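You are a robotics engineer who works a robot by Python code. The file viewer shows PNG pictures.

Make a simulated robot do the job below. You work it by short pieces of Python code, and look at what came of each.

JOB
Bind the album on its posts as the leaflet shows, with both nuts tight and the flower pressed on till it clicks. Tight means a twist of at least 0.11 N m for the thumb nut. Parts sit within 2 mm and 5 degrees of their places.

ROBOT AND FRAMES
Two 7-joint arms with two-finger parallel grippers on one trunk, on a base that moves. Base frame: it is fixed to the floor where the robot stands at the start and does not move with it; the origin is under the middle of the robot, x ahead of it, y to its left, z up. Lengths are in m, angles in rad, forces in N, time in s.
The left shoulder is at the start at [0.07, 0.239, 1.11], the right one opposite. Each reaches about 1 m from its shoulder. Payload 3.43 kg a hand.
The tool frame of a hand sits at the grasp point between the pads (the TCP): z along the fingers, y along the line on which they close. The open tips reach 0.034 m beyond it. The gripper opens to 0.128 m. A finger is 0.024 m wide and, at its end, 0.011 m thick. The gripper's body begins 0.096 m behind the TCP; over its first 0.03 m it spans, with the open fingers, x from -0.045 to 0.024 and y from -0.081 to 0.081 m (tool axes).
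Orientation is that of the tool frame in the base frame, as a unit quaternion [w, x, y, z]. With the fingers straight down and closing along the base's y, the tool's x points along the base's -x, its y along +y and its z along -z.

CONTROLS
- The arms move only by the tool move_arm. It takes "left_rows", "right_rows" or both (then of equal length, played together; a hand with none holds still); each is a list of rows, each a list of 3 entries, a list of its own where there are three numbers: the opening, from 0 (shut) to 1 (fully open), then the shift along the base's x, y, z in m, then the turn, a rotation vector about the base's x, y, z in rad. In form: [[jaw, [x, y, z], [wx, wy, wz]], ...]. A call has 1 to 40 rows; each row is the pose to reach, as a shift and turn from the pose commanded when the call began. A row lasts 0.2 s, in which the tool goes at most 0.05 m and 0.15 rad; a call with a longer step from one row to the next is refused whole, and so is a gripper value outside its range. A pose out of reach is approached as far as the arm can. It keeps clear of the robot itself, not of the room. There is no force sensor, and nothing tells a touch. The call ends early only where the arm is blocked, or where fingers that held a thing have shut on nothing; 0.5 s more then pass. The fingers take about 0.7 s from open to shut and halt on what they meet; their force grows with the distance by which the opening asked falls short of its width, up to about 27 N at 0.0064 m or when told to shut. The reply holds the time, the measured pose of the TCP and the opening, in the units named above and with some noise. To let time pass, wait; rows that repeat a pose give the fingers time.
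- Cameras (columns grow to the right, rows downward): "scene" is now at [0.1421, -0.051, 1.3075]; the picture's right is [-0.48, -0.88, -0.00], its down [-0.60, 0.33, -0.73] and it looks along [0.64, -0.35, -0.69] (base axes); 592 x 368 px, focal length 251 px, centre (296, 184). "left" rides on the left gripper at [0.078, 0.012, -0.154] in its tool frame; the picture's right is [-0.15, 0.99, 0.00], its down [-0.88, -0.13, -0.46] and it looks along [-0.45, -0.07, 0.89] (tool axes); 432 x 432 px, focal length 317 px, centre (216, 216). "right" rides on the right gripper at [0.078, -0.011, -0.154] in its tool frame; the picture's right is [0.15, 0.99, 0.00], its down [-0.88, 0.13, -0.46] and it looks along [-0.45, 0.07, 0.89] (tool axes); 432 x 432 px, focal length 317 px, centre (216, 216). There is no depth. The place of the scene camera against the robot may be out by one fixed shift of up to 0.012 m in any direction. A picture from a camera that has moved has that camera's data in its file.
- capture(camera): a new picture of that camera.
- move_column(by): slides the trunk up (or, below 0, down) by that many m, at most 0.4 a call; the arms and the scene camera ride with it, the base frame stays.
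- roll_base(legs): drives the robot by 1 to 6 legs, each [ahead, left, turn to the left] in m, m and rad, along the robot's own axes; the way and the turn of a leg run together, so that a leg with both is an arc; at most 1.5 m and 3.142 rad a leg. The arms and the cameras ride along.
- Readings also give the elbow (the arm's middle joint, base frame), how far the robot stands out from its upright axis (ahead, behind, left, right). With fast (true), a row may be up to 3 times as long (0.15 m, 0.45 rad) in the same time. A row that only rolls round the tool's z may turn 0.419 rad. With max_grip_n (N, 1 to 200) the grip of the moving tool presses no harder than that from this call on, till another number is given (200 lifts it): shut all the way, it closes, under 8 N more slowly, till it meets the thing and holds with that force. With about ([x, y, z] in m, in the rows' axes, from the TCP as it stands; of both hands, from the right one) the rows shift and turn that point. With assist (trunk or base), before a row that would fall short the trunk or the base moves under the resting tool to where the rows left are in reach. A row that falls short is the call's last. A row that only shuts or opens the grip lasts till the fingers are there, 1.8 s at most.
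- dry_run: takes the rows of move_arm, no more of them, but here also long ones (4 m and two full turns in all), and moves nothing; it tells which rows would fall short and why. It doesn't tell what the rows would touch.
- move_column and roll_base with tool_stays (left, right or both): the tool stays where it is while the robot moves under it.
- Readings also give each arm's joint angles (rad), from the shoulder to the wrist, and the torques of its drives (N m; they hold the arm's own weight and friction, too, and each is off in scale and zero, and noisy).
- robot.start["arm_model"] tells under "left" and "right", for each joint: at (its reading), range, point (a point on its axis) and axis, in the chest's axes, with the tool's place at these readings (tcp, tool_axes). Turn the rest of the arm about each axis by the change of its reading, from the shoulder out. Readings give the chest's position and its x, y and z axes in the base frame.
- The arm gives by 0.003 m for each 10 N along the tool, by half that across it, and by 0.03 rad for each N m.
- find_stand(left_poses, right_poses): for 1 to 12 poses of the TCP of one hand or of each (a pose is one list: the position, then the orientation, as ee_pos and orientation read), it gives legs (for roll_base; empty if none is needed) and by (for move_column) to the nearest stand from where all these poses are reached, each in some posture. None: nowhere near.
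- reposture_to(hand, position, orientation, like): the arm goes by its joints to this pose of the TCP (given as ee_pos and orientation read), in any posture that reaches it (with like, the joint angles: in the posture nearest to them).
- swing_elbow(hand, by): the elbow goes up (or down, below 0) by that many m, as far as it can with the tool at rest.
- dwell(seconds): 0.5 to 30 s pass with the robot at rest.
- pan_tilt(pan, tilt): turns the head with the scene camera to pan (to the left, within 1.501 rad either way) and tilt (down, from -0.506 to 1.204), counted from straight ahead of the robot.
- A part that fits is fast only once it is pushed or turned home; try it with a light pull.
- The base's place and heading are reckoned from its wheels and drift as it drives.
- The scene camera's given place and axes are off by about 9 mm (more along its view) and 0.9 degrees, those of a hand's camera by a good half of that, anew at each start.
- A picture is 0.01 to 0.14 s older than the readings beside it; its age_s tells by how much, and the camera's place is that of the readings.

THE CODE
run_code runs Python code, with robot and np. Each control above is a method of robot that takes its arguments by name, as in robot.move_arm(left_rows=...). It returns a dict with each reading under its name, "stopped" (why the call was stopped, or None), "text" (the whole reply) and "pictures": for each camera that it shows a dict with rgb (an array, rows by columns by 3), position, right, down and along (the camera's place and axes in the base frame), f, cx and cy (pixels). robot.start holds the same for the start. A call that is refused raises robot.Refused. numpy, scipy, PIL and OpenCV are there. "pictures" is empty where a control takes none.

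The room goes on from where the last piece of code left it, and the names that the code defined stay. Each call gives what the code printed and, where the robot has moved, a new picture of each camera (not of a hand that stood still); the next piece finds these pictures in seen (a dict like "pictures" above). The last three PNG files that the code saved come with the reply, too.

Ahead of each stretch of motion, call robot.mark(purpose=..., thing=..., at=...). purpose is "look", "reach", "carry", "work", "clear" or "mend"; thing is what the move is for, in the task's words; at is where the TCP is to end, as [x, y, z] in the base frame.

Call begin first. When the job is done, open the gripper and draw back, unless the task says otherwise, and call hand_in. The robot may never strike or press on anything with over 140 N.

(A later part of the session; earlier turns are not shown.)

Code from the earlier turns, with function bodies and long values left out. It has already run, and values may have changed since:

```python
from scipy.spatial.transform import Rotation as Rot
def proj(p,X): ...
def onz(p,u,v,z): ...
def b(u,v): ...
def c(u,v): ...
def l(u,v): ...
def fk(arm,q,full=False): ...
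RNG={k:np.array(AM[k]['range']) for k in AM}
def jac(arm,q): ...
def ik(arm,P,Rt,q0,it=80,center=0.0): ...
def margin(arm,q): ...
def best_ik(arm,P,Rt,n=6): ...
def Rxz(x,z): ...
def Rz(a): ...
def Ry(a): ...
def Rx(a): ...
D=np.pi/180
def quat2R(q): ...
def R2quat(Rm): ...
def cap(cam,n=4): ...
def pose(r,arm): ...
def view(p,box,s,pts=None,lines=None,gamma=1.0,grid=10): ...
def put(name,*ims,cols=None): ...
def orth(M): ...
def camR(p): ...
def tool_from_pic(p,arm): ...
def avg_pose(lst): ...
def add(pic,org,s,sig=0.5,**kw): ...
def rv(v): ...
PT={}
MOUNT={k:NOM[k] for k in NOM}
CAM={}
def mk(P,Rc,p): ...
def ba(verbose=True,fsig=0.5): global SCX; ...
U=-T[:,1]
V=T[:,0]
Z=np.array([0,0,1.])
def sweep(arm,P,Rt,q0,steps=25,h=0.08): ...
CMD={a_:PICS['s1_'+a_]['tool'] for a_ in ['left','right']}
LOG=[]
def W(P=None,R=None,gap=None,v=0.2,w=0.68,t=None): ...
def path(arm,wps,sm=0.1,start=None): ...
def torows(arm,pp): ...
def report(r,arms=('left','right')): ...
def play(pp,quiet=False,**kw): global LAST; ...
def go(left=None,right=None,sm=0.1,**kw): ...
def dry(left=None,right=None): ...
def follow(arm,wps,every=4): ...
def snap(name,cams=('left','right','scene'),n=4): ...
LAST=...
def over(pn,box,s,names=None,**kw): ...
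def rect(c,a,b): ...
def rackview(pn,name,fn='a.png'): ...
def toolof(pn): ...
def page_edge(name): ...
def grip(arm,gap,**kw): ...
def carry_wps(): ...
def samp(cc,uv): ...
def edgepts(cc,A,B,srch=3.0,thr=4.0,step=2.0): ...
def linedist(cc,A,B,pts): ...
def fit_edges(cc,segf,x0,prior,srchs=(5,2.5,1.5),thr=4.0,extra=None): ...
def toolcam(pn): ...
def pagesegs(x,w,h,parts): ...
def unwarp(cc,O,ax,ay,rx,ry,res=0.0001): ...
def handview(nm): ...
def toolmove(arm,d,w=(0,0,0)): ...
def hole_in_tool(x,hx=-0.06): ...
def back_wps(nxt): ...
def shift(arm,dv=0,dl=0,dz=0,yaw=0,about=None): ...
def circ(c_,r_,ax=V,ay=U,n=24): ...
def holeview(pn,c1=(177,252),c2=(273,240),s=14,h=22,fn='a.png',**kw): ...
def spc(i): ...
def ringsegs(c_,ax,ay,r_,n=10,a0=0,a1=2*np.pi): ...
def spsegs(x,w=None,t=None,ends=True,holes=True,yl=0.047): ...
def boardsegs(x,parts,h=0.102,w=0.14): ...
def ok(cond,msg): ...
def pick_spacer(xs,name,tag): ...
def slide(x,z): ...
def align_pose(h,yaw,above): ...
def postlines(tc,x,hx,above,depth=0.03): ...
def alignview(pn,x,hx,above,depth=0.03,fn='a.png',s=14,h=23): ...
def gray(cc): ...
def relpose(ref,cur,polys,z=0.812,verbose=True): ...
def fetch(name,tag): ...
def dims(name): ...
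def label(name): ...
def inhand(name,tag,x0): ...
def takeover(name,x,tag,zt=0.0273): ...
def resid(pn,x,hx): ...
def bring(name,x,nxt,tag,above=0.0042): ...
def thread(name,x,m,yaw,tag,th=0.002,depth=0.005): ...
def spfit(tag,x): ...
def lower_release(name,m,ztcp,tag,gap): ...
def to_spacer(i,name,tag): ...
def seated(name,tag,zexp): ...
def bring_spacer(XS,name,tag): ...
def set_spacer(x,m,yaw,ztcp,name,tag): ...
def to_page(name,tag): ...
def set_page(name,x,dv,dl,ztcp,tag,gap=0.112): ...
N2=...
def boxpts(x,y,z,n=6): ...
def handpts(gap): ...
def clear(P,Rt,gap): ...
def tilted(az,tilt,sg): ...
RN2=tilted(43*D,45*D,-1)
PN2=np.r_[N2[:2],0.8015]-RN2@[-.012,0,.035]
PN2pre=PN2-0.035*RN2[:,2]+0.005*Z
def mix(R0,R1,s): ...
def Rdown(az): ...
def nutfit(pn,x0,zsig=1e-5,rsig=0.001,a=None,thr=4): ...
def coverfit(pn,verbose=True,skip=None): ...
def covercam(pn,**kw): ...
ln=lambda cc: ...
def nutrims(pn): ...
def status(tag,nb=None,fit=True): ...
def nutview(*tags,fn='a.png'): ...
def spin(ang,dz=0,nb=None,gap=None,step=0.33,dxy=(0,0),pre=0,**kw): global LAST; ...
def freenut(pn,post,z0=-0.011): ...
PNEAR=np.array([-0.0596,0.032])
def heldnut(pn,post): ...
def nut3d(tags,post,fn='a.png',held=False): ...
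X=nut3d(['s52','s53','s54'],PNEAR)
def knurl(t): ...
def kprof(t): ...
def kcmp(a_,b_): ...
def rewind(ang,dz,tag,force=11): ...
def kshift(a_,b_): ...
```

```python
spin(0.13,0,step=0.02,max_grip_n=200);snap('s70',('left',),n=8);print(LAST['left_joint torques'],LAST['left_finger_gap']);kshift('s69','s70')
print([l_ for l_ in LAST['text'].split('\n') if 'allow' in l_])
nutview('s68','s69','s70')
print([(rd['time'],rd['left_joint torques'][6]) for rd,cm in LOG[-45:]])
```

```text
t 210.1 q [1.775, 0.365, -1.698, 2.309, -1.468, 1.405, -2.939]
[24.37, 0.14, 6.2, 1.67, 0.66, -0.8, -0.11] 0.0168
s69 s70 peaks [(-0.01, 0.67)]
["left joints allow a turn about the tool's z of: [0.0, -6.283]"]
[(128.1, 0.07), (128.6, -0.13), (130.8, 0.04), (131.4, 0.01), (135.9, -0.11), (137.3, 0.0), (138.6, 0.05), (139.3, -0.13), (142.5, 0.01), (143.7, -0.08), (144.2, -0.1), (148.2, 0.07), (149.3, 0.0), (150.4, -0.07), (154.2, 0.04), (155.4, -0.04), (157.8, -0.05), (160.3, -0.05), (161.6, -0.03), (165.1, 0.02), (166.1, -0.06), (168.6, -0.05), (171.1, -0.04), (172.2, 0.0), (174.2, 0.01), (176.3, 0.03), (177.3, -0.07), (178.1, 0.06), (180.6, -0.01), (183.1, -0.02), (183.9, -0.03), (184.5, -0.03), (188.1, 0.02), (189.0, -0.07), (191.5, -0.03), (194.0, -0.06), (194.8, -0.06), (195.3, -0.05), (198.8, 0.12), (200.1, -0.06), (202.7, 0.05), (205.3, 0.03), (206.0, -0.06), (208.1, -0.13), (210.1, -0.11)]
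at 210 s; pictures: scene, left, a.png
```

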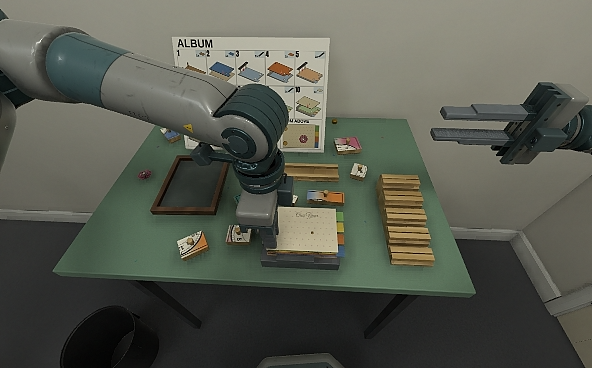

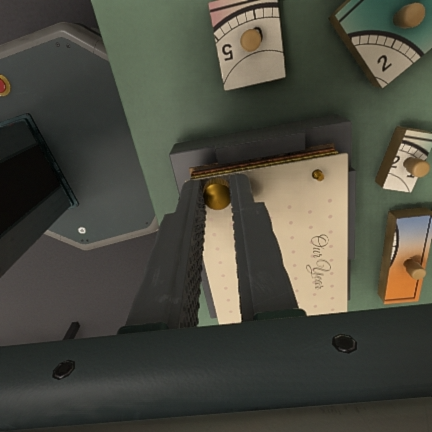

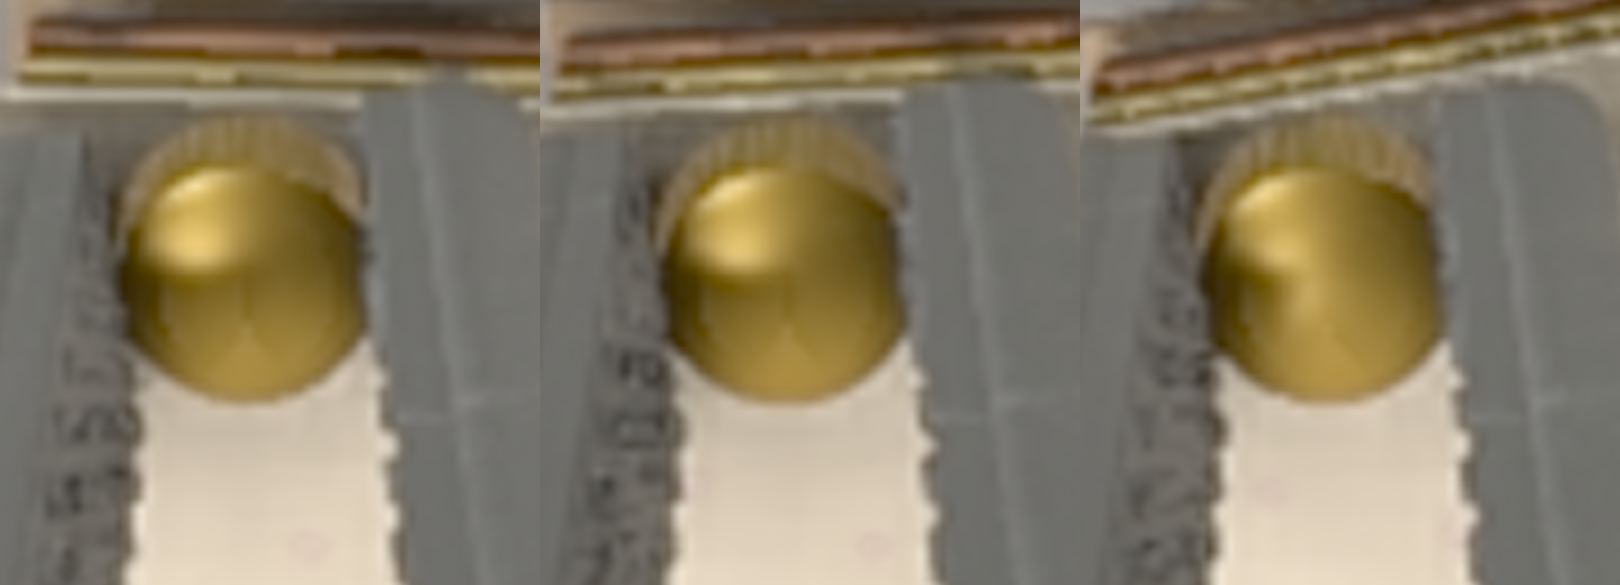

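```python
import inspect
robot.mark(purpose='work',thing='first thumb nut',at=list(map(float,CMD['left'][0])))
grip('left',0.027,quiet=True)
spin(-2.2,0.0,step=0.4)
snap('s71',('left',));x2,_=nutfit('s71_left',[0,0,0.028,0.0089])
print(LAST['left_joint torques'])
x,x2,C,Rc=freenut('s71_left',PNEAR)
```

```text
t 212.5 q [1.854, 0.353, -1.784, 2.309, -1.449, 1.309, -0.756]
nut [ 0.41  0.25 28.    8.81] [0.06 0.05 0.01 0.04]
[25.71, -0.13, 5.07, 0.1, 0.41, -0.5, 0.01]
cover s71_left dots 44 err 0.06 dx [-0.9  0.5 -0.4  1.1  1.1 -8.2] sd [0.03 0.05 0.11 1.27 1.09 0.5 ]
nut rim in cover frame [-59.69  32.04 -11.25   8.83] in tool [ 0.24  0.13 28.44] grip point [-59.86  31.74  -2.19]
nut [ 0.22  0.22 28.44  8.84] [0.06 0.05 0.01 0.04]
at 213 s; pictures: scene, left, a.png
```

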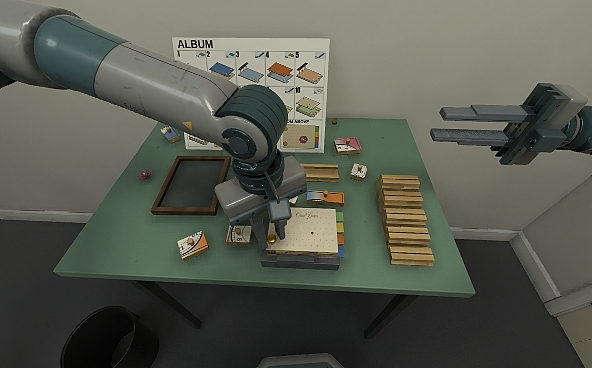

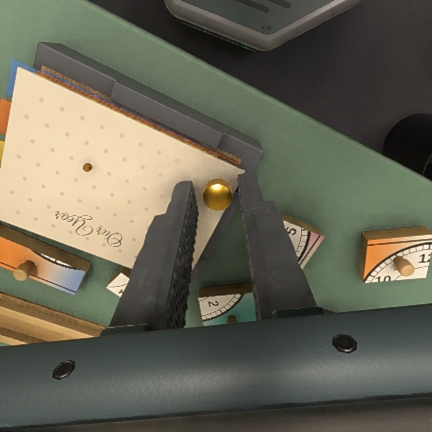

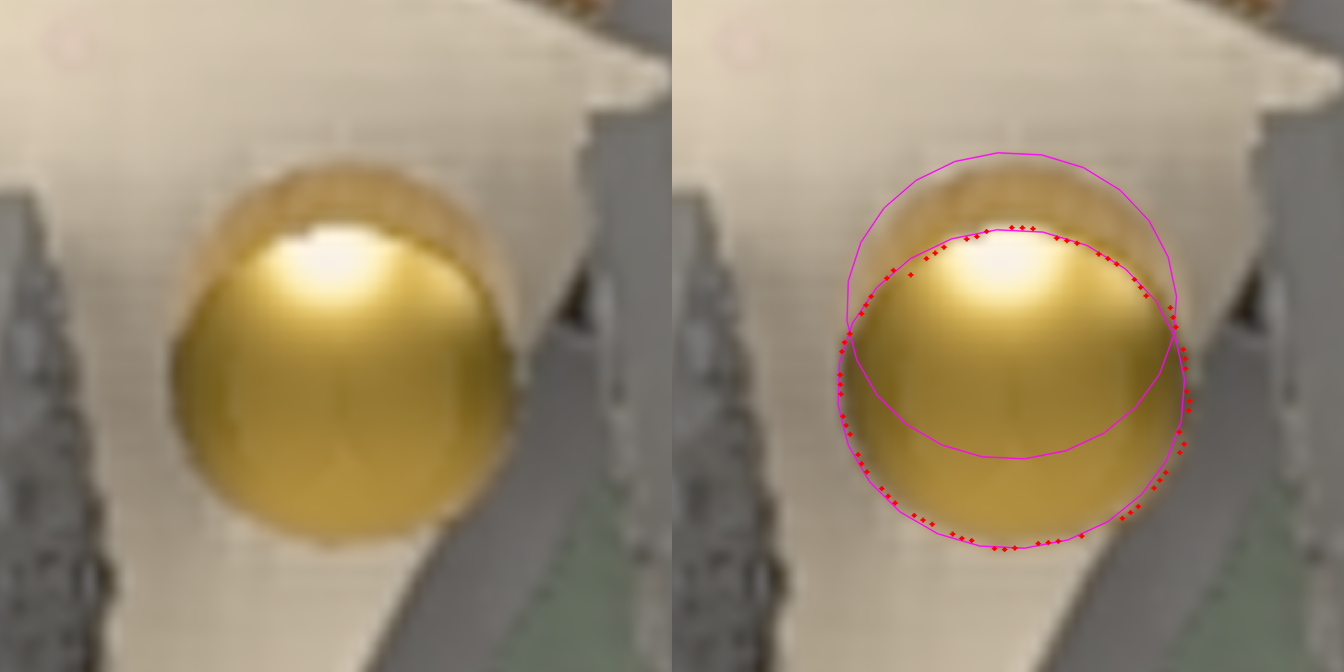

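```python
grip('left',0.0,max_grip_n=200,quiet=True);print(LAST['left_joint torques'],LAST['left_finger_gap'])
snap('s72',('left',))
spin(0.96,0.0,step=0.2);print(LAST['left_joint torques']);report(LAST,('left',))
snap('s73',('left',));kshift('s72','s73');kcmp('s72','s73')
status('s73b')
nutview('s72','s73')
```

```text
[24.07, 0.92, 4.66, 0.6, 0.49, -0.47, 0.03] 0.0166
t 215.3 q [1.812, 0.358, -1.742, 2.307, -1.459, 1.36, -1.714]
[23.82, 0.34, 4.63, 1.1, 0.31, -1.15, -0.1]
t 215.3 stopped None chest z 1.11
left pos [ 0.3949 -0.2801  0.8979] err mm [-1.8  1.5  1.4] rot mrad [ 4.8  2.9 -1.9] gap 0.0166 
   q [1.812, 0.358, -1.742, 2.307, -1.459, 1.36, -1.714] tau [23.82, 0.34, 4.63, 1.1, 0.31, -1.15, -0.1] elbow [0.4704, 0.042, 1.2036]
s72 s73 peaks [(0.015, 0.44)]
s72 s73 corr at shift 0: 0.21 amp 0.0107 0.0222 [(-0.12, 0.17), (-0.09, -0.29), (-0.06, -0.43), (-0.03, -0.07), (0.0, 0.37), (0.03, 0.37), (0.06, -0.11), (0.09, -0.45), (0.12, -0.2)]
cover s73b_left dots 16 err 0.1 dx [-0.8 -1.  -0.5 -2.8  0.1  1.3] sd [0.23 0.19 0.41 2.44 2.19 1.18]
grip point in cover frame [-60.64  32.36  -1.92] minus cmd [-2.5   2.79 -1.09] tilt [-0.5  3.6] yaw vs cmd 0.2 gap 0.0166 tau [23.82, 0.34, 4.63, 1.1, 0.31, -1.15, -0.1]
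nut [-0.56  0.22 28.    8.81] [0.04 0.09 0.01 0.04]
at 215 s; pictures: scene, left, a.png
```

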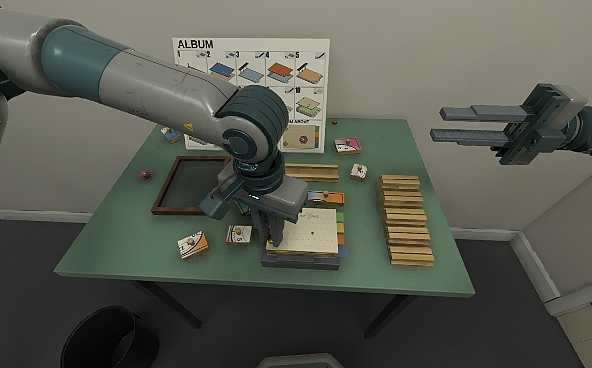

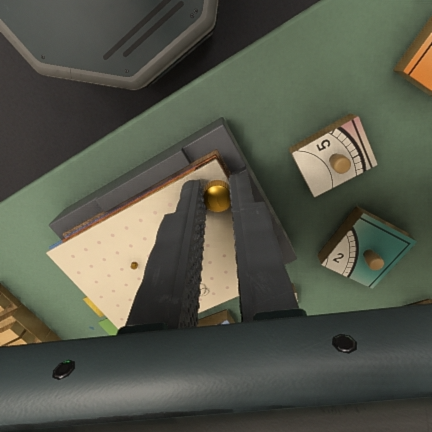

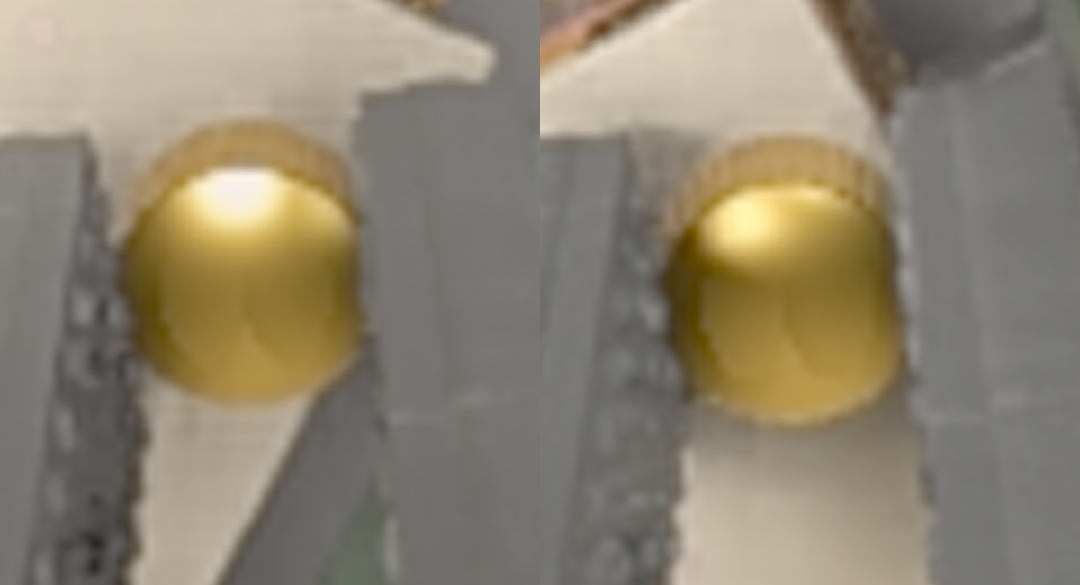

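```python
spin(0.26,0.0,step=0.13);print(LAST['left_joint torques'])
snap('s74',('left',));kshift('s73','s74');kcmp('s73','s74')
nutfit('s74_left',[0,0,0.028,0.0089],a=1.0)
ims=[knurl(t)[0] for t in('s72','s73','s74')]
print(ims[0].shape)
from PIL import Image
Image.fromarray(np.clip(np.vstack(ims)*1.6,0,255).astype(np.uint8)).save('b.png')
nutview('s73','s74')
```

```text
t 216.2 q [1.805, 0.358, -1.735, 2.307, -1.463, 1.368, -1.96]
[24.31, -0.89, 5.32, 1.57, 0.59, -1.32, -0.12]
s73 s74 peaks [(-0.103, 0.36), (0.075, 0.68)]
s73 s74 corr at shift 0: -0.5 amp 0.0222 0.0265 [(-0.12, 0.3), (-0.09, 0.32), (-0.06, -0.07), (-0.03, -0.51), (0.0, -0.53), (0.03, 0.01), (0.06, 0.59), (0.09, 0.6), (0.12, 0.02)]
nut [-0.46  0.2  28.    8.75] [0.05 0.09 0.01 0.05]
(100, 700, 3)
at 216 s; pictures: scene, left, b.png, a.png
```

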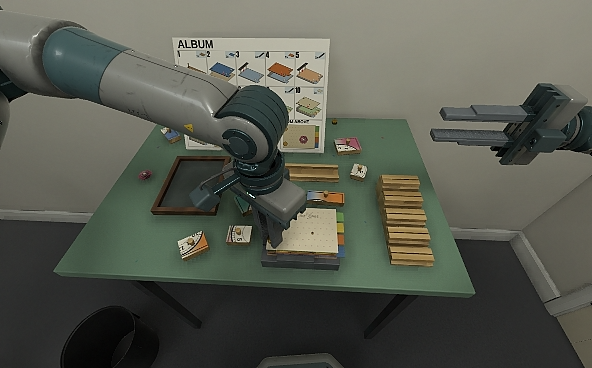

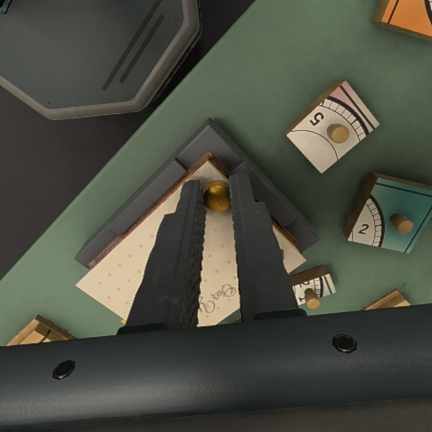

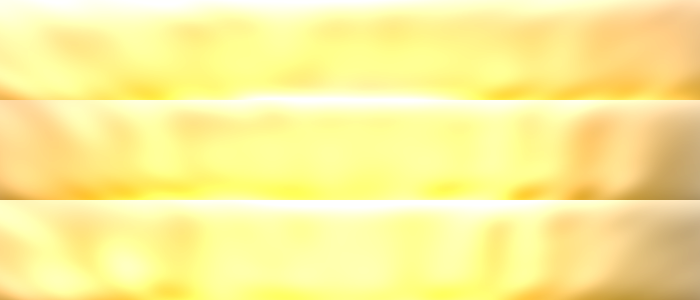

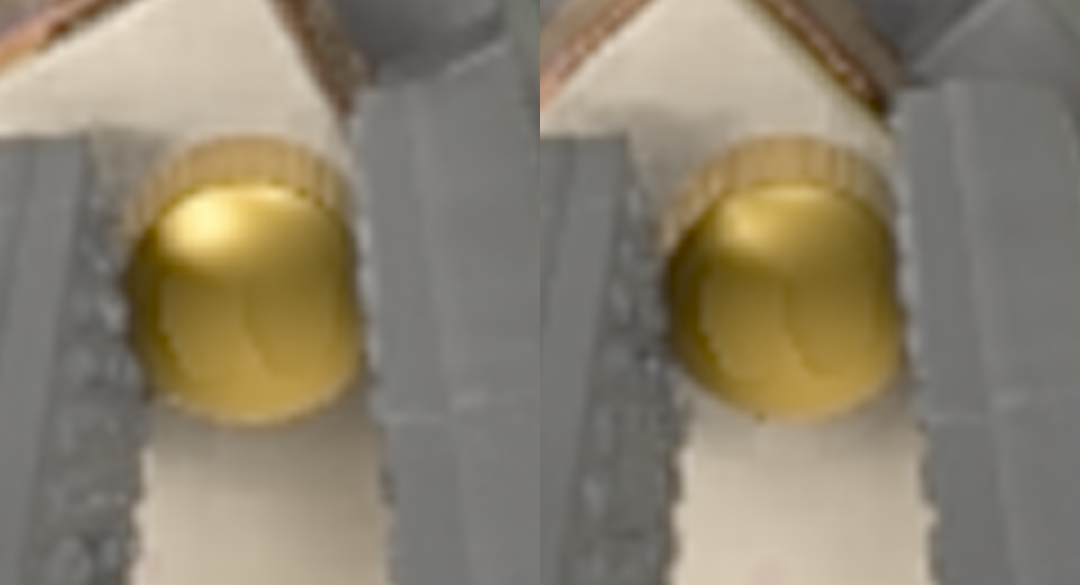

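```python
snap('s75',('scene','right'))
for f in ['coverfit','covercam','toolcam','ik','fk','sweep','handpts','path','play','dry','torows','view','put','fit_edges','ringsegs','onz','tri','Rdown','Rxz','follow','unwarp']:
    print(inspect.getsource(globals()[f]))
print(N2,PN2,PN2pre,RN2,MOUNT)
put('a.png',view(CAM['s75_scene'],(230,100,480,300),5))
```

```text
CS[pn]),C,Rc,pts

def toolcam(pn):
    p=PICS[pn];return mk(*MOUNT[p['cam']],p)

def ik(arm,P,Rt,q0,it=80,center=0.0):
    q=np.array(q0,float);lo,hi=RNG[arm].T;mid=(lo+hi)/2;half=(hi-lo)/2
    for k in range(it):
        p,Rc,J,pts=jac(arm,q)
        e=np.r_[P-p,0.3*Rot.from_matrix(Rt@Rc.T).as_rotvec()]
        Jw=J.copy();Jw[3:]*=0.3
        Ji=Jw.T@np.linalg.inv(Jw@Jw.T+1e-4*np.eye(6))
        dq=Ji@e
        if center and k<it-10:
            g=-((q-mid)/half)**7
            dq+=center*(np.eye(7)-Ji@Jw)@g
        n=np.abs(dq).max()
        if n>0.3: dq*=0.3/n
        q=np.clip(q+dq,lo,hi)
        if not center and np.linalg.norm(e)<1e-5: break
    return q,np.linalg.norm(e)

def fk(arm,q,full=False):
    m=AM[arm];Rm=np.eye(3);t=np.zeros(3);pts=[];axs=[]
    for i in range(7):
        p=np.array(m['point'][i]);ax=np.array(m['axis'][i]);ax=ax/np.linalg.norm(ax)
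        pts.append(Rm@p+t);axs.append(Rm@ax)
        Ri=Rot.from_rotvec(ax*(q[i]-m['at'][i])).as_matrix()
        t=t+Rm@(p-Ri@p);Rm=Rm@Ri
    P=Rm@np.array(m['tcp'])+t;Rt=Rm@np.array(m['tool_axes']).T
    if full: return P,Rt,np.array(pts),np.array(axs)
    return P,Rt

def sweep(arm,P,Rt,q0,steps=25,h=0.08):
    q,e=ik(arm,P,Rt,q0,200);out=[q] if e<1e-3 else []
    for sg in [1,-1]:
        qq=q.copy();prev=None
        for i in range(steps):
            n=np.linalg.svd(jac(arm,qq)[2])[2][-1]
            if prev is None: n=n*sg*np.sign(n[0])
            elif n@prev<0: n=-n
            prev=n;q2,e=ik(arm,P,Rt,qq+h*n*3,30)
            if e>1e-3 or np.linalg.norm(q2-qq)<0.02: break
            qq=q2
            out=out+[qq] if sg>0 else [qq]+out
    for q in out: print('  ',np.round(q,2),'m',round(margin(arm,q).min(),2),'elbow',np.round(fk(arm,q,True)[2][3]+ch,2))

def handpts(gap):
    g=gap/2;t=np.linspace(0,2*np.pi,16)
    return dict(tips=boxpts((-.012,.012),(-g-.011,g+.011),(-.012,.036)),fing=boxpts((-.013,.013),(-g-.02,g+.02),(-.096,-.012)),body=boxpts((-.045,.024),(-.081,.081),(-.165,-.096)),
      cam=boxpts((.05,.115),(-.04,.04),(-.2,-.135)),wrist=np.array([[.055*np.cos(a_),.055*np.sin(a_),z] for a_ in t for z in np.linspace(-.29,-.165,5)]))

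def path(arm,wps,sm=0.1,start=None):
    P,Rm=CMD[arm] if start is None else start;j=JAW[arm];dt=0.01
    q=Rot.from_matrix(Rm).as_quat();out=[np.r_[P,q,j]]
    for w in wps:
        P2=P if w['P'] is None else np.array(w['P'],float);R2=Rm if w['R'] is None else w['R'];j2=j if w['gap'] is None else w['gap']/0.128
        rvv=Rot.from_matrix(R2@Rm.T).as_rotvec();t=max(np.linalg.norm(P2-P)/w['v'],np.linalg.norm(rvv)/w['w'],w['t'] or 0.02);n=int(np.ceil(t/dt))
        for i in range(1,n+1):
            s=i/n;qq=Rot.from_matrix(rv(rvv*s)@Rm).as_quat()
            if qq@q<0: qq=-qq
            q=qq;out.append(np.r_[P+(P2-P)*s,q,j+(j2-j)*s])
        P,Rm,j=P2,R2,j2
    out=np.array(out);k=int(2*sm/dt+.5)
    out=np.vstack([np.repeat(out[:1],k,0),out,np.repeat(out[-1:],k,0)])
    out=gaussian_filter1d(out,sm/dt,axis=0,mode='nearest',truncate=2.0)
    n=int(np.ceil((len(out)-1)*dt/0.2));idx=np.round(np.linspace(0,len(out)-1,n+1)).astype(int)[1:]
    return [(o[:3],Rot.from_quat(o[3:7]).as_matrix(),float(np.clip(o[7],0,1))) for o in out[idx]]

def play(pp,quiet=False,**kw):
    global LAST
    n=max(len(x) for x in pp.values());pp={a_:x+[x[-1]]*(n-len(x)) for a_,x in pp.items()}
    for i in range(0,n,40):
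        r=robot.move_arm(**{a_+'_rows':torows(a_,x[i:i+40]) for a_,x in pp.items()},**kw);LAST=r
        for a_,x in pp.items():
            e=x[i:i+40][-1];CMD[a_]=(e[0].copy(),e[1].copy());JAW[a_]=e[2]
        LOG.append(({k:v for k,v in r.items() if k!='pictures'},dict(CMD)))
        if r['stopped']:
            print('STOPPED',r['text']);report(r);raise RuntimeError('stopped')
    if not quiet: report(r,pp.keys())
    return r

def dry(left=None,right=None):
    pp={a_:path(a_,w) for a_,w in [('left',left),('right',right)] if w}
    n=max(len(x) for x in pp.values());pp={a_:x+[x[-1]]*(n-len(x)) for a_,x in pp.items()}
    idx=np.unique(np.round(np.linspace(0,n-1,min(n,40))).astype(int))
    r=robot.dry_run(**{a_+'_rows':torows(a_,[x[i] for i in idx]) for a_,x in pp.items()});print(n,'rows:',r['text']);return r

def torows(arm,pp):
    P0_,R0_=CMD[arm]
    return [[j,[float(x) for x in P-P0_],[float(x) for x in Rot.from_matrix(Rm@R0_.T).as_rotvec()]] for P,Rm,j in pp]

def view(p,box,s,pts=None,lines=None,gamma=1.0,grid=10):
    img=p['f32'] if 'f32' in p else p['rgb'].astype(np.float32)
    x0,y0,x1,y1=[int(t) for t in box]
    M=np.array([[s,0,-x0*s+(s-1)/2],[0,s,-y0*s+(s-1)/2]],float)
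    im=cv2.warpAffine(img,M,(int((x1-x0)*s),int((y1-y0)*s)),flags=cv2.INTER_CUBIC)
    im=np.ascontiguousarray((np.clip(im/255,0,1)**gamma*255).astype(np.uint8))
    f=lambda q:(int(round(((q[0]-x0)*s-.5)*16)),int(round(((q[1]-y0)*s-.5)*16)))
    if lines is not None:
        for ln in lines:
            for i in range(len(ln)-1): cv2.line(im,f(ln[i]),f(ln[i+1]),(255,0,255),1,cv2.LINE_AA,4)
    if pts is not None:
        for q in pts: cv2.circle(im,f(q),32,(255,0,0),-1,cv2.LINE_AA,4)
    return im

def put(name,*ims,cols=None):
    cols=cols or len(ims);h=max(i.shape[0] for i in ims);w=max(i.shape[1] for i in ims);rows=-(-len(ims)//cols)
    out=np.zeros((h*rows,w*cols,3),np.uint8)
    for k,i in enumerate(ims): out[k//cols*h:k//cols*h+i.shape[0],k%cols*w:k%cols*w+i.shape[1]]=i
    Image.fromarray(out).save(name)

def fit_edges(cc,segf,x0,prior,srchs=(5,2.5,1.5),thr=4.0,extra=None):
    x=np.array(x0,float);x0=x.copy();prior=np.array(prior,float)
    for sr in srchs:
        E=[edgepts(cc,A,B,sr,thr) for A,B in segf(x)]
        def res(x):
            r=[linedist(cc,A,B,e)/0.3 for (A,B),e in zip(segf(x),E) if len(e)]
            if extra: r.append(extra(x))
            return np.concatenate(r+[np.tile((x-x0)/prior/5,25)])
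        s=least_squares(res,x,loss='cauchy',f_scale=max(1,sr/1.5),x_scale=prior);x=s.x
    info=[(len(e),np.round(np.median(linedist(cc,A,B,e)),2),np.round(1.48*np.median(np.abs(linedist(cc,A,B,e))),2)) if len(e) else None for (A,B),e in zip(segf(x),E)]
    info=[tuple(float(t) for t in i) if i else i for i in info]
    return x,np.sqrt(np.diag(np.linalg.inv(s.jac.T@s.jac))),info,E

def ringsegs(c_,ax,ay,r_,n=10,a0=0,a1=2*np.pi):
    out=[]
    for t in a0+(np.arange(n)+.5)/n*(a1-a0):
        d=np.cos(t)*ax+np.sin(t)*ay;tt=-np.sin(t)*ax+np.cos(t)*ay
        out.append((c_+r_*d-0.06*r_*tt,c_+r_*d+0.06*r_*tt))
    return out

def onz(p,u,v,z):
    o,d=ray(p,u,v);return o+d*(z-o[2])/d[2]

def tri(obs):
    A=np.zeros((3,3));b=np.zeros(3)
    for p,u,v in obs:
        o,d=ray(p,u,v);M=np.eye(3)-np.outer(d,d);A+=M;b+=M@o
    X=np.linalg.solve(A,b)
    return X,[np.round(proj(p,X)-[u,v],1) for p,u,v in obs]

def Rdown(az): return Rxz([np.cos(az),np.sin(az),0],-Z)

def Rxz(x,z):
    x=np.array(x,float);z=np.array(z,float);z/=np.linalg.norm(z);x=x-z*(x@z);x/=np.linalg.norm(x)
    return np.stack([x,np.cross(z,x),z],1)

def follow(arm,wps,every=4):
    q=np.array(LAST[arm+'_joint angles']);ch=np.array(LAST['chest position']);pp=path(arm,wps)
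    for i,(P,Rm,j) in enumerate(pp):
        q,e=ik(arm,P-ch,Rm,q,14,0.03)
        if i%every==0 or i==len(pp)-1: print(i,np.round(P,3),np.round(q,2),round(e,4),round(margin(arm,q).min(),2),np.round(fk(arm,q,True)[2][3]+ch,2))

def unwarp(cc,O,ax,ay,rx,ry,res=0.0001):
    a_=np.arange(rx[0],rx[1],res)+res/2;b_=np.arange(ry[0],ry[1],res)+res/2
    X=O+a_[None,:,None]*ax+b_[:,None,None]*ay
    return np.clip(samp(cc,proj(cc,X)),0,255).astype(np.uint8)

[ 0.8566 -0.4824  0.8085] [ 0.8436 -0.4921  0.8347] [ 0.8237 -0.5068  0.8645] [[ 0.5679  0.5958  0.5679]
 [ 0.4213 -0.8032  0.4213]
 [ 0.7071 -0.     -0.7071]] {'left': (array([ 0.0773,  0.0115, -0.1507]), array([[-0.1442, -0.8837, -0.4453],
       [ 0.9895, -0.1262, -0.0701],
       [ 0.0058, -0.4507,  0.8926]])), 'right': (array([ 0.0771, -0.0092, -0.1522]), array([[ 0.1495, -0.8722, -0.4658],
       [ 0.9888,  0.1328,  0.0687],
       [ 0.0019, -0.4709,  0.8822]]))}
at 216 s; pictures: a.png
```

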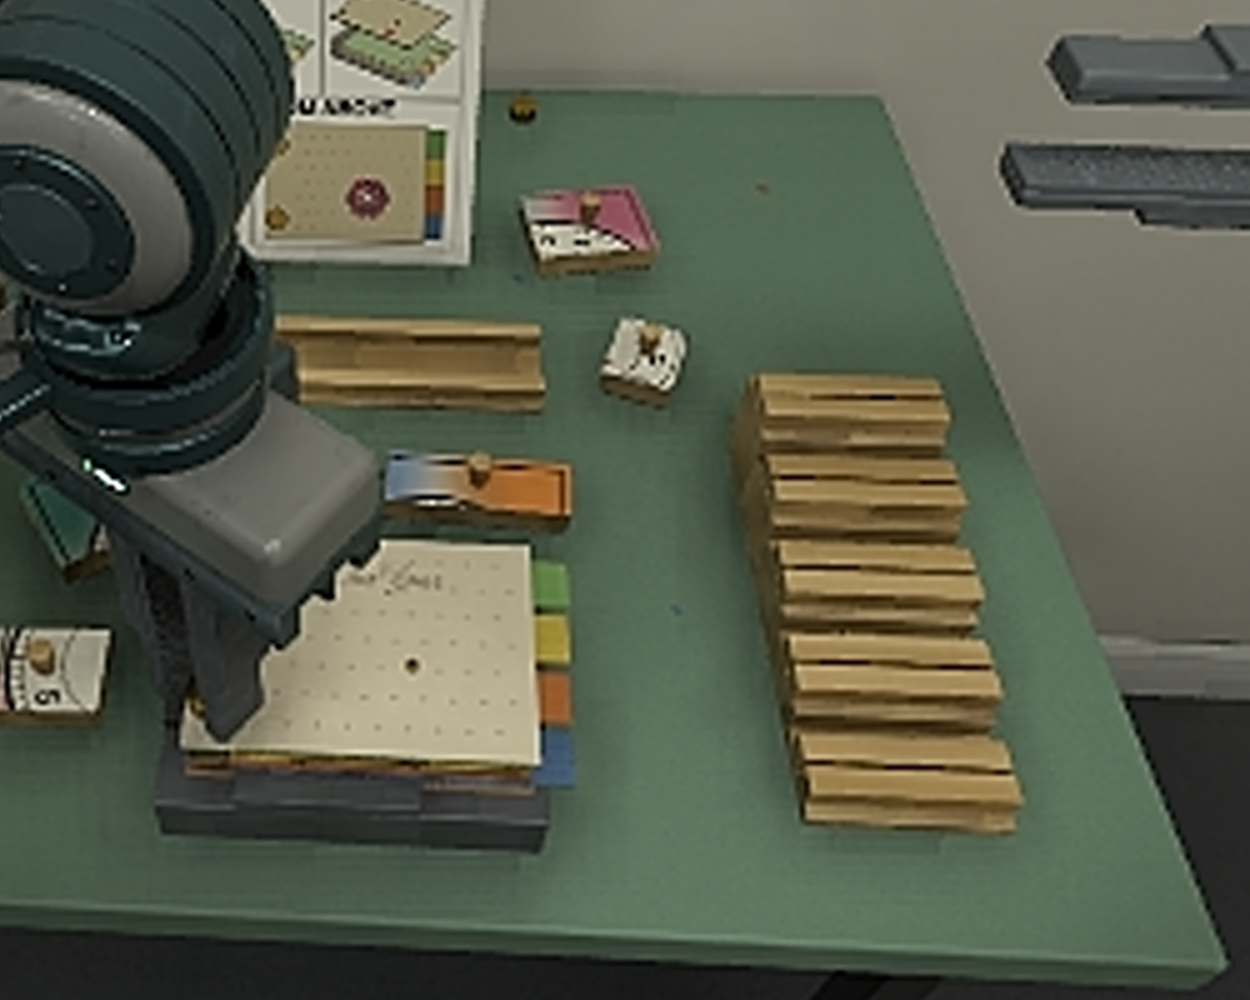

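```python
ch=np.array(LAST['chest position']);sc=CAM['s75_scene']
f5=lambda x,y,z:np.round(onz(sc,230+x/5,100+y/5,z),3)
print('pink',f5(520,197,.818),f5(635,187,.818),f5(660,250,.818),f5(540,262,.818),f5(590,200,.835))
print('white',f5(688,335,.818),f5(622,320,.818),f5(668,392,.818),'rack',f5(757,377,.865),f5(940,381,.865),'table',f5(878,95,.8),f5(1000,400,.8),'speck',f5(762,188,.8),'nut',f5(523,106,.8085))
print(RNG['right'])
q,e=ik('right',PN2-ch,RN2,[1.35,0.56,-1.4,1.25,-1.75,0.85,0],200,0.02);print(q,e)
bh=np.r_[RN2[:2,2],0];bh/=np.linalg.norm(bh)
S2=N2-0.205*bh;print('S2',S2)
def chain(arm,q,poses,n=8):
    for (P0,R0),(P1,R1) in zip(poses[:-1],poses[1:]):
        w=Rot.from_matrix(R1@R0.T).as_rotvec()
        for s in np.linspace(0,1,n+1)[1:]:
            q,e=ik(arm,P0+(P1-P0)*s-ch,rv(w*s)@R0,q,30,0.02)
        print(np.round(P1,3),np.round(q,2),round(e,4),'m',round(margin(arm,q).min(),2),'elbow',np.round(fk(arm,q,True)[2][3]+ch,2))
    return q
az2=np.arctan2(bh[1],bh[0]);print(az2/D)
pf=PT['pFt']+0.04*Z
qq=chain('right',q,[(PN2,RN2),(PN2-0.205*bh,RN2),(np.r_[S2[:2],0.838],Rdown(az2)),(np.r_[S2[:2],0.95],Rdown(az2)),(pf,Rdown(az2)),(pf,Rdown(az2+1.4)),(pf,Rdown(az2+2.8)),(pf,Rdown(az2+1.4)),(pf,Rdown(az2)),(pf,Rdown(az2-1.4)),(pf,Rdown(az2-2.8))])
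```

```text
pink [ 0.749 -0.462  0.818] [ 0.754 -0.534  0.818] [ 0.695 -0.536  0.818] [ 0.69  -0.465  0.818] [ 0.723 -0.498  0.835]
white [ 0.625 -0.536  0.818] [ 0.639 -0.502  0.818] [ 0.584 -0.515  0.818] rack [ 0.549 -0.541  0.865] [ 0.541 -0.627  0.865] table [ 0.863 -0.73   0.8  ] [ 0.582 -0.699  0.8  ] speck [ 0.769 -0.622  0.8  ] nut [ 0.856 -0.482  0.808]
[[-1.1519  2.9671]
 [-0.4014  2.5656]
 [-2.5656  2.5656]
 [ 0.0349  2.5133]
 [-2.8623  2.8623]
 [-2.0071  2.0071]
 [-3.002   3.002 ]]
[ 1.3109  0.6163 -1.4085  1.3124 -1.8214  0.743   0.0666] 2.0595592578708717e-16
S2 [ 0.692  -0.6045  0.8085]
36.566514351475114
[ 0.679 -0.614  0.835] [ 1.22  1.1  -1.4   1.88 -1.91  0.7   0.21] 0.0 m 0.64 elbow [ 0.28 -0.92  1.04]
[ 0.692 -0.604  0.838] [ 1.51  0.69 -1.58  1.43 -1.6   1.52  0.1 ] 0.0 m 0.49 elbow [ 0.42 -0.81  1.09]
[ 0.692 -0.604  0.95 ] [ 1.73  0.69 -1.65  1.41 -1.45  1.61  0.09] 0.0 m 0.39 elbow [ 0.42 -0.8   1.17]
[ 0.458 -0.287  0.905] [ 1.77  0.22 -1.7   2.01 -1.43  1.41  1.12] 0.0 m 0.51 elbow [ 0.49 -0.62  1.19]
[ 0.458 -0.287  0.905] [ 1.75  0.22 -1.68  2.01 -1.44  1.43 -0.28] 0.0 m 0.51 elbow [ 0.49 -0.62  1.18]
[ 0.458 -0.287  0.905] [ 1.74  0.22 -1.68  2.01 -1.44  1.44 -1.67] 0.0 m 0.51 elbow [ 0.49 -0.62  1.18]
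[ 0.458 -0.287  0.905] [ 1.82  0.21 -1.76  2.01 -1.4   1.34 -0.29] 0.0 m 0.51 elbow [ 0.49 -0.62  1.21]
[ 0.458 -0.287  0.905] [ 1.87  0.2  -1.82  2.01 -1.37  1.28  1.1 ] 0.0 m 0.51 elbow [ 0.48 -0.61  1.23]
[ 0.458 -0.287  0.905] [ 1.92  0.19 -1.87  2.01 -1.34  1.22  2.49] 0.0 m 0.51 elbow [ 0.48 -0.61  1.25]
[ 0.458 -0.287  0.905] [ 2.52 -0.29 -2.57  2.01 -0.24  0.48  2.99] 0.0084 m 0.0 elbow [ 0.33 -0.42  1.43]
at 216 s; pictures: none, as the robot has not moved
```

```python
print('room corner',onz(sc,520,243,0),onz(sc,560,315,0))
q0=np.array(LAST['right_joint angles'])
def jsim(arm,q0,q1,n=10):
    for s in np.linspace(0,1,n+1):
        q=q0+(q1-q0)*s;P,Rt,pts,ax=fk(arm,q,True);H=np.vstack([P+ch+X@Rt.T for X in handpts(0.031).values()])
        print(round(s,1),'tcp',np.round(P+ch,3),'z',np.round(Rt[:,2],2),'elbow',np.round(pts[3]+ch,2),'wrist',np.round(pts[5]+ch,2),'minz',round(H[:,2].min(),3),'maxV',round((H@V).max(),3),'maxy',round(H[:,1].max(),3))
for Pq in [np.array([0.66,-0.63,1.02]),PN2-0.20*RN2[:,2]+0.01*Z]:
    print(Pq,clear(Pq,RN2,0.031))
    sweep('right',Pq-ch,RN2,[1.1,0.9,-1.2,1.8,-1.4,0.9,0],steps=10)
    q1,e=ik('right',Pq-ch,RN2,[1.1,0.9,-1.2,1.8,-1.4,0.9,0],200);print(q1,e)
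    jsim('right',q0,q1)
r=dry(right=[W(PN2-0.20*RN2[:,2]+0.01*Z,RN2,0.031),W(PN2pre),W(PN2)])
```

```text
room corner [ 0.7614 -1.6103  0.    ] [ 0.3912 -1.56    0.    ]
[ 0.66 -0.63  1.02] {'tips': (0.203, 0.181, 0.186), 'fing': (0.243, 0.199, 0.219), 'body': (0.316, 0.206, 0.256), 'cam': (0.342, 0.207, 0.351), 'wrist': (0.383, 0.262, 0.299)}
   [ 0.85  0.45  0.08  1.94 -2.15  2.01 -0.14] m 0.0 elbow [ 0.38 -0.75  0.88]
   [ 0.84  0.49  0.04  1.94 -2.12  1.97 -0.12] m 0.04 elbow [ 0.38 -0.76  0.89]
   [ 0.85  0.61 -0.07  1.94 -2.03  1.84 -0.04] m 0.17 elbow [ 0.36 -0.8   0.9 ]
   [ 0.86  0.72 -0.19  1.94 -1.94  1.71  0.02] m 0.3 elbow [ 0.34 -0.84  0.93]
   [ 0.91  0.83 -0.33  1.94 -1.87  1.57  0.06] m 0.43 elbow [ 0.32 -0.87  0.95]
   [ 0.97  0.93 -0.48  1.94 -1.81  1.45  0.1 ] m 0.56 elbow [ 0.31 -0.89  0.99]
   [ 1.06  1.01 -0.64  1.94 -1.76  1.33  0.13] m 0.57 elbow [ 0.3  -0.91  1.02]
   [ 1.17  1.07 -0.81  1.94 -1.72  1.23  0.14] m 0.57 elbow [ 0.29 -0.92  1.04]
   [ 1.29  1.12 -0.99  1.94 -1.68  1.15  0.16] m 0.57 elbow [ 0.28 -0.93  1.07]
   [ 1.42  1.15 -1.16  1.94 -1.65  1.07  0.16] m 0.57 elbow [ 0.27 -0.94  1.09]
   [ 1.56  1.17 -1.34  1.94 -1.62  1.    0.17] m 0.57 elbow [ 0.27 -0.94  1.12]
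   [ 1.7   1.17 -1.52  1.94 -1.58  0.93  0.17] m 0.57 elbow [ 0.27 -0.94  1.14]
   [ 1.84  1.17 -1.7   1.94 -1.55  0.86  0.17] m 0.57 elbow [ 0.26 -0.94  1.16]
   [ 1.97  1.16 -1.88  1.94 -1.52  0.79  0.17] m 0.57 elbow [ 0.26 -0.94  1.18]
   [ 2.11  1.13 -2.06  1.94 -1.48  0.72  0.16] m 0.5 elbow [ 0.26 -0.93  1.21]
   [ 2.23  1.1  -2.24  1.94 -1.42  0.64  0.14] m 0.33 elbow [ 0.25 -0.93  1.23]
   [ 2.35  1.05 -2.4   1.94 -1.36  0.55  0.11] m 0.16 elbow [ 0.25 -0.92  1.26]
   [ 2.44  0.99 -2.56  1.94 -1.26  0.45  0.06] m 0.01 elbow [ 0.25 -0.9   1.29]
[ 1.4206  1.1475 -1.1647  1.9406 -1.6471  1.0675  0.1636] 6.878281509977617e-08
0.0 tcp [ 0.478 -0.605  1.059] z [0.12 0.99 0.  ] elbow [ 0.23 -0.9   1.31] wrist [ 0.45 -0.84  1.06] minz 0.977 maxV 0.657 maxy -0.568
0.1 tcp [ 0.442 -0.64   1.059] z [ 0.07  0.99 -0.08] elbow [ 0.17 -0.93  1.3 ] wrist [ 0.43 -0.87  1.08] minz 0.983 maxV 0.637 maxy -0.601
0.2 tcp [ 0.413 -0.666  1.044] z [ 0.03  0.98 -0.18] elbow [ 0.13 -0.95  1.27] wrist [ 0.41 -0.9   1.09] minz 0.976 maxV 0.621 maxy -0.626
0.3 tcp [ 0.396 -0.685  1.018] z [ 0.01  0.96 -0.27] elbow [ 0.1  -0.97  1.23] wrist [ 0.39 -0.91  1.08] minz 0.96 maxV 0.611 maxy -0.643
0.4 tcp [ 0.394 -0.696  0.987] z [ 0.    0.93 -0.38] elbow [ 0.08 -0.98  1.19] wrist [ 0.39 -0.91  1.08] minz 0.94 maxV 0.611 maxy -0.652
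0.5 tcp [ 0.408 -0.699  0.956] z [ 0.02  0.88 -0.48] elbow [ 0.08 -0.99  1.15] wrist [ 0.4  -0.91  1.07] minz 0.913 maxV 0.621 maxy -0.654
0.6 tcp [ 0.439 -0.696  0.933] z [ 0.06  0.81 -0.58] elbow [ 0.1  -0.99  1.11] wrist [ 0.43 -0.89  1.07] minz 0.888 maxV 0.641 maxy -0.65
0.7 tcp [ 0.484 -0.687  0.922] z [ 0.13  0.73 -0.67] elbow [ 0.14 -0.98  1.08] wrist [ 0.45 -0.86  1.08] minz 0.877 maxV 0.669 maxy -0.641
0.8 tcp [ 0.54  -0.673  0.931] z [ 0.25  0.63 -0.74] elbow [ 0.18 -0.97  1.07] wrist [ 0.48 -0.82  1.1 ] minz 0.887 maxV 0.701 maxy -0.628
0.9 tcp [ 0.601 -0.654  0.962] z [ 0.39  0.53 -0.75] elbow [ 0.23 -0.96  1.07] wrist [ 0.51 -0.78  1.14] minz 0.922 maxV 0.728 maxy -0.61
1.0 tcp [ 0.66 -0.63  1.02] z [ 0.57  0.42 -0.71] elbow [ 0.27 -0.94  1.09] wrist [ 0.53 -0.73  1.19] minz 0.986 maxV 0.769 maxy -0.588
[ 0.73   -0.5763  0.9862] {'tips': (0.114, 0.117, 0.152), 'fing': (0.15, 0.135, 0.185), 'body': (0.219, 0.142, 0.222), 'cam': (0.242, 0.143, 0.317), 'wrist': (0.283, 0.198, 0.265)}
   [ 0.88  0.21  0.1   1.77 -2.47  1.97 -0.35] m 0.03 elbow [ 0.41 -0.65  0.87]
   [ 0.87  0.32 -0.01  1.77 -2.35  1.88 -0.25] m 0.12 elbow [ 0.4  -0.69  0.87]
   [ 0.88  0.42 -0.13  1.77 -2.24  1.78 -0.15] m 0.22 elbow [ 0.39 -0.73  0.89]
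   [ 0.9   0.53 -0.26  1.77 -2.14  1.67 -0.07] m 0.34 elbow [ 0.38 -0.77  0.91]
   [ 0.94  0.63 -0.4   1.77 -2.05  1.55 -0.  ] m 0.45 elbow [ 0.38 -0.8   0.93]
   [ 1.01  0.73 -0.55  1.77 -1.98  1.44  0.05] m 0.57 elbow [ 0.37 -0.83  0.96]
   [ 1.08  0.81 -0.7   1.77 -1.91  1.32  0.1 ] m 0.68 elbow [ 0.36 -0.85  0.99]
   [ 1.18  0.87 -0.87  1.77 -1.85  1.22  0.13] m 0.74 elbow [ 0.35 -0.87  1.02]
   [ 1.29  0.92 -1.04  1.77 -1.8   1.12  0.16] m 0.74 elbow [ 0.35 -0.88  1.05]
   [ 1.4   0.95 -1.22  1.77 -1.75  1.03  0.18] m 0.74 elbow [ 0.34 -0.89  1.08]
   [ 1.53  0.97 -1.4   1.77 -1.71  0.94  0.2 ] m 0.74 elbow [ 0.34 -0.89  1.11]
   [ 1.65  0.97 -1.58  1.77 -1.66  0.85  0.21] m 0.74 elbow [ 0.34 -0.89  1.13]
   [ 1.78  0.97 -1.76  1.77 -1.61  0.76  0.22] m 0.74 elbow [ 0.34 -0.89  1.16]
   [ 1.9   0.95 -1.93  1.77 -1.56  0.67  0.22] m 0.63 elbow [ 0.33 -0.89  1.19]
   [ 2.01  0.92 -2.1   1.77 -1.49  0.58  0.22] m 0.46 elbow [ 0.33 -0.88  1.22]
   [ 2.12  0.87 -2.27  1.77 -1.41  0.48  0.19] m 0.3 elbow [ 0.33 -0.87  1.25]
   [ 2.2   0.81 -2.42  1.77 -1.31  0.38  0.14] m 0.15 elbow [ 0.34 -0.85  1.28]
   [ 2.26  0.76 -2.54  1.77 -1.17  0.3   0.06] m 0.03 elbow [ 0.34 -0.84  1.3 ]
   [ 2.28  0.74 -2.57  1.77 -1.13  0.28  0.02] m 0.0 elbow [ 0.34 -0.83  1.3 ]
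[ 1.4047  0.95   -1.2206  1.7709 -1.7532  1.0252  0.1828] 8.96657554486061e-06
0.0 tcp [ 0.478 -0.605  1.059] z [0.12 0.99 0.  ] elbow [ 0.23 -0.9   1.31] wrist [ 0.45 -0.84  1.06] minz 0.977 maxV 0.657 maxy -0.568
0.1 tcp [ 0.445 -0.648  1.052] z [ 0.09  0.99 -0.08] elbow [ 0.17 -0.94  1.29] wrist [ 0.43 -0.88  1.07] minz 0.976 maxV 0.638 maxy -0.609
0.2 tcp [ 0.42  -0.679  1.029] z [ 0.06  0.98 -0.17] elbow [ 0.13 -0.96  1.25] wrist [ 0.41 -0.91  1.07] minz 0.961 maxV 0.623 maxy -0.639
0.3 tcp [ 0.409 -0.7    0.994] z [ 0.05  0.96 -0.27] elbow [ 0.1  -0.98  1.21] wrist [ 0.4  -0.93  1.06] minz 0.935 maxV 0.616 maxy -0.658
0.4 tcp [ 0.413 -0.708  0.954] z [ 0.05  0.93 -0.36] elbow [ 0.09 -0.98  1.16] wrist [ 0.4  -0.93  1.04] minz 0.906 maxV 0.623 maxy -0.665
0.5 tcp [ 0.436 -0.706  0.916] z [ 0.06  0.88 -0.46] elbow [ 0.1  -0.99  1.11] wrist [ 0.42 -0.91  1.03] minz 0.874 maxV 0.642 maxy -0.661
0.6 tcp [ 0.476 -0.694  0.887] z [ 0.09  0.82 -0.56] elbow [ 0.13 -0.98  1.07] wrist [ 0.46 -0.89  1.02] minz 0.843 maxV 0.673 maxy -0.648
0.7 tcp [ 0.531 -0.673  0.875] z [ 0.15  0.74 -0.66] elbow [ 0.18 -0.97  1.04] wrist [ 0.5  -0.85  1.03] minz 0.83 maxV 0.713 maxy -0.627
0.8 tcp [ 0.596 -0.647  0.884] z [ 0.25  0.64 -0.72] elbow [ 0.23 -0.95  1.03] wrist [ 0.54 -0.8   1.06] minz 0.84 maxV 0.754 maxy -0.601
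0.9 tcp [ 0.665 -0.614  0.921] z [ 0.39  0.53 -0.75] elbow [ 0.29 -0.92  1.04] wrist [ 0.57 -0.74  1.1 ] minz 0.88 maxV 0.788 maxy -0.571
1.0 tcp [ 0.73  -0.576  0.986] z [ 0.57  0.42 -0.71] elbow [ 0.34 -0.89  1.08] wrist [ 0.6  -0.68  1.15] minz 0.952 maxV 0.833 maxy -0.535
19 rows: right hand would fall short: row 17, 18, 19 (row 17: joint 1, 2 at its end (1 is at the shoulder); short by 0.039 m and 0.0 rad; another posture of the arm reaches the last pose; with assist the robot looks for a place from which the rows are in reach)
at 216 s; pictures: scene
```

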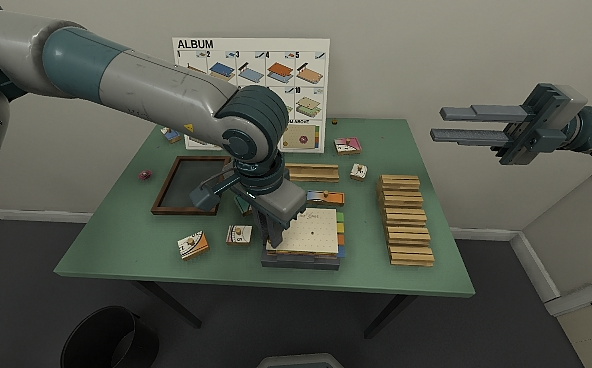

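```python
FL=np.array([0.6465,0.0775,0.81])
ims=[]
for t in('s41_left','s42_left','s43_left'):
    c_=proj(CAM[t],FL).astype(int);print(t,c_,CAM[t]['position'])
    ims.append(view(CAM[t],(c_[0]-35,c_[1]-35,c_[0]+35,c_[1]+35),7))
for t in('s41_left','s42_left','s43_left'):
    ims.append(unwarp(CAM[t],FL,U,-V,(-.0245,.0245),(-.0245,.0245)))
put('a.png',*ims,cols=3)
put('b.png',view(CAM['s23_left'],(0,130,110,240),8),view(sc,(275,115,330,160),16))
for Pq in [np.array([0.66,-0.63,1.02]),np.array([0.62,-0.66,1.06])]:
  for like in ([0.91,0.83,-0.33,1.94,-1.87,1.57,0.06],[1.06,1.01,-0.64,1.94,-1.76,1.33,0.13],[1.42,1.15,-1.16,1.94,-1.65,1.07,0.16],[1.84,1.17,-1.7,1.94,-1.55,0.86,0.17],[1.42,1.15,-1.16,1.94,1.5,-1.07,-2.9]):
    q1,e=ik('right',Pq-ch,RN2,like,200);pp=np.array([fk('right',q0+(q1-q0)*s)[0]+ch for s in np.linspace(0,1,21)])
    d=Pq-pp[0];s=np.clip((pp-pp[0])@d/(d@d),0,1)
    print(np.round(q1,2),round(e,4),'minz',pp[:,2].min().round(3),'dev',np.linalg.norm(pp-pp[0]-s[:,None]*d,axis=1).max().round(3),'len',np.linalg.norm(np.diff(pp,axis=0),axis=1).sum().round(3))
```

```text
s41_left [132  45] [0.6275 0.0335 1.0112]
s42_left [127  52] [0.6315 0.0348 0.9884]
s43_left [125  49] [0.6306 0.0343 0.9882]
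[ 0.91  0.84 -0.33  1.94 -1.87  1.57  0.06] 0.0 minz 0.926 dev 0.153 len 0.529
[ 1.06  1.01 -0.64  1.94 -1.76  1.33  0.13] 0.0 minz 0.927 dev 0.153 len 0.505
[ 1.42  1.15 -1.16  1.94 -1.65  1.07  0.16] 0.0 minz 0.922 dev 0.16 len 0.499
[ 1.84  1.17 -1.7   1.94 -1.55  0.86  0.17] 0.0 minz 0.912 dev 0.167 len 0.513
[ 1.42  1.15 -1.16  1.94  1.49 -1.07 -2.98] 0.0 minz 0.994 dev 0.193 len 0.497
[ 0.92  0.92 -0.25  2.   -1.75  1.63  0.09] 0.0 minz 0.966 dev 0.142 len 0.484
[ 1.08  1.12 -0.58  2.   -1.64  1.37  0.12] 0.0 minz 0.967 dev 0.136 len 0.453
[ 1.47  1.25 -1.12  2.   -1.54  1.13  0.13] 0.0 minz 0.964 dev 0.14 len 0.444
[ 1.92  1.27 -1.67  2.   -1.46  0.96  0.12] 0.0 minz 0.955 dev 0.148 len 0.458
[ 1.46  1.25 -1.11  2.    1.6  -1.14 -3.  ] 0.0028 minz 1.035 dev 0.162 len 0.457
at 216 s; pictures: a.png, b.png
```

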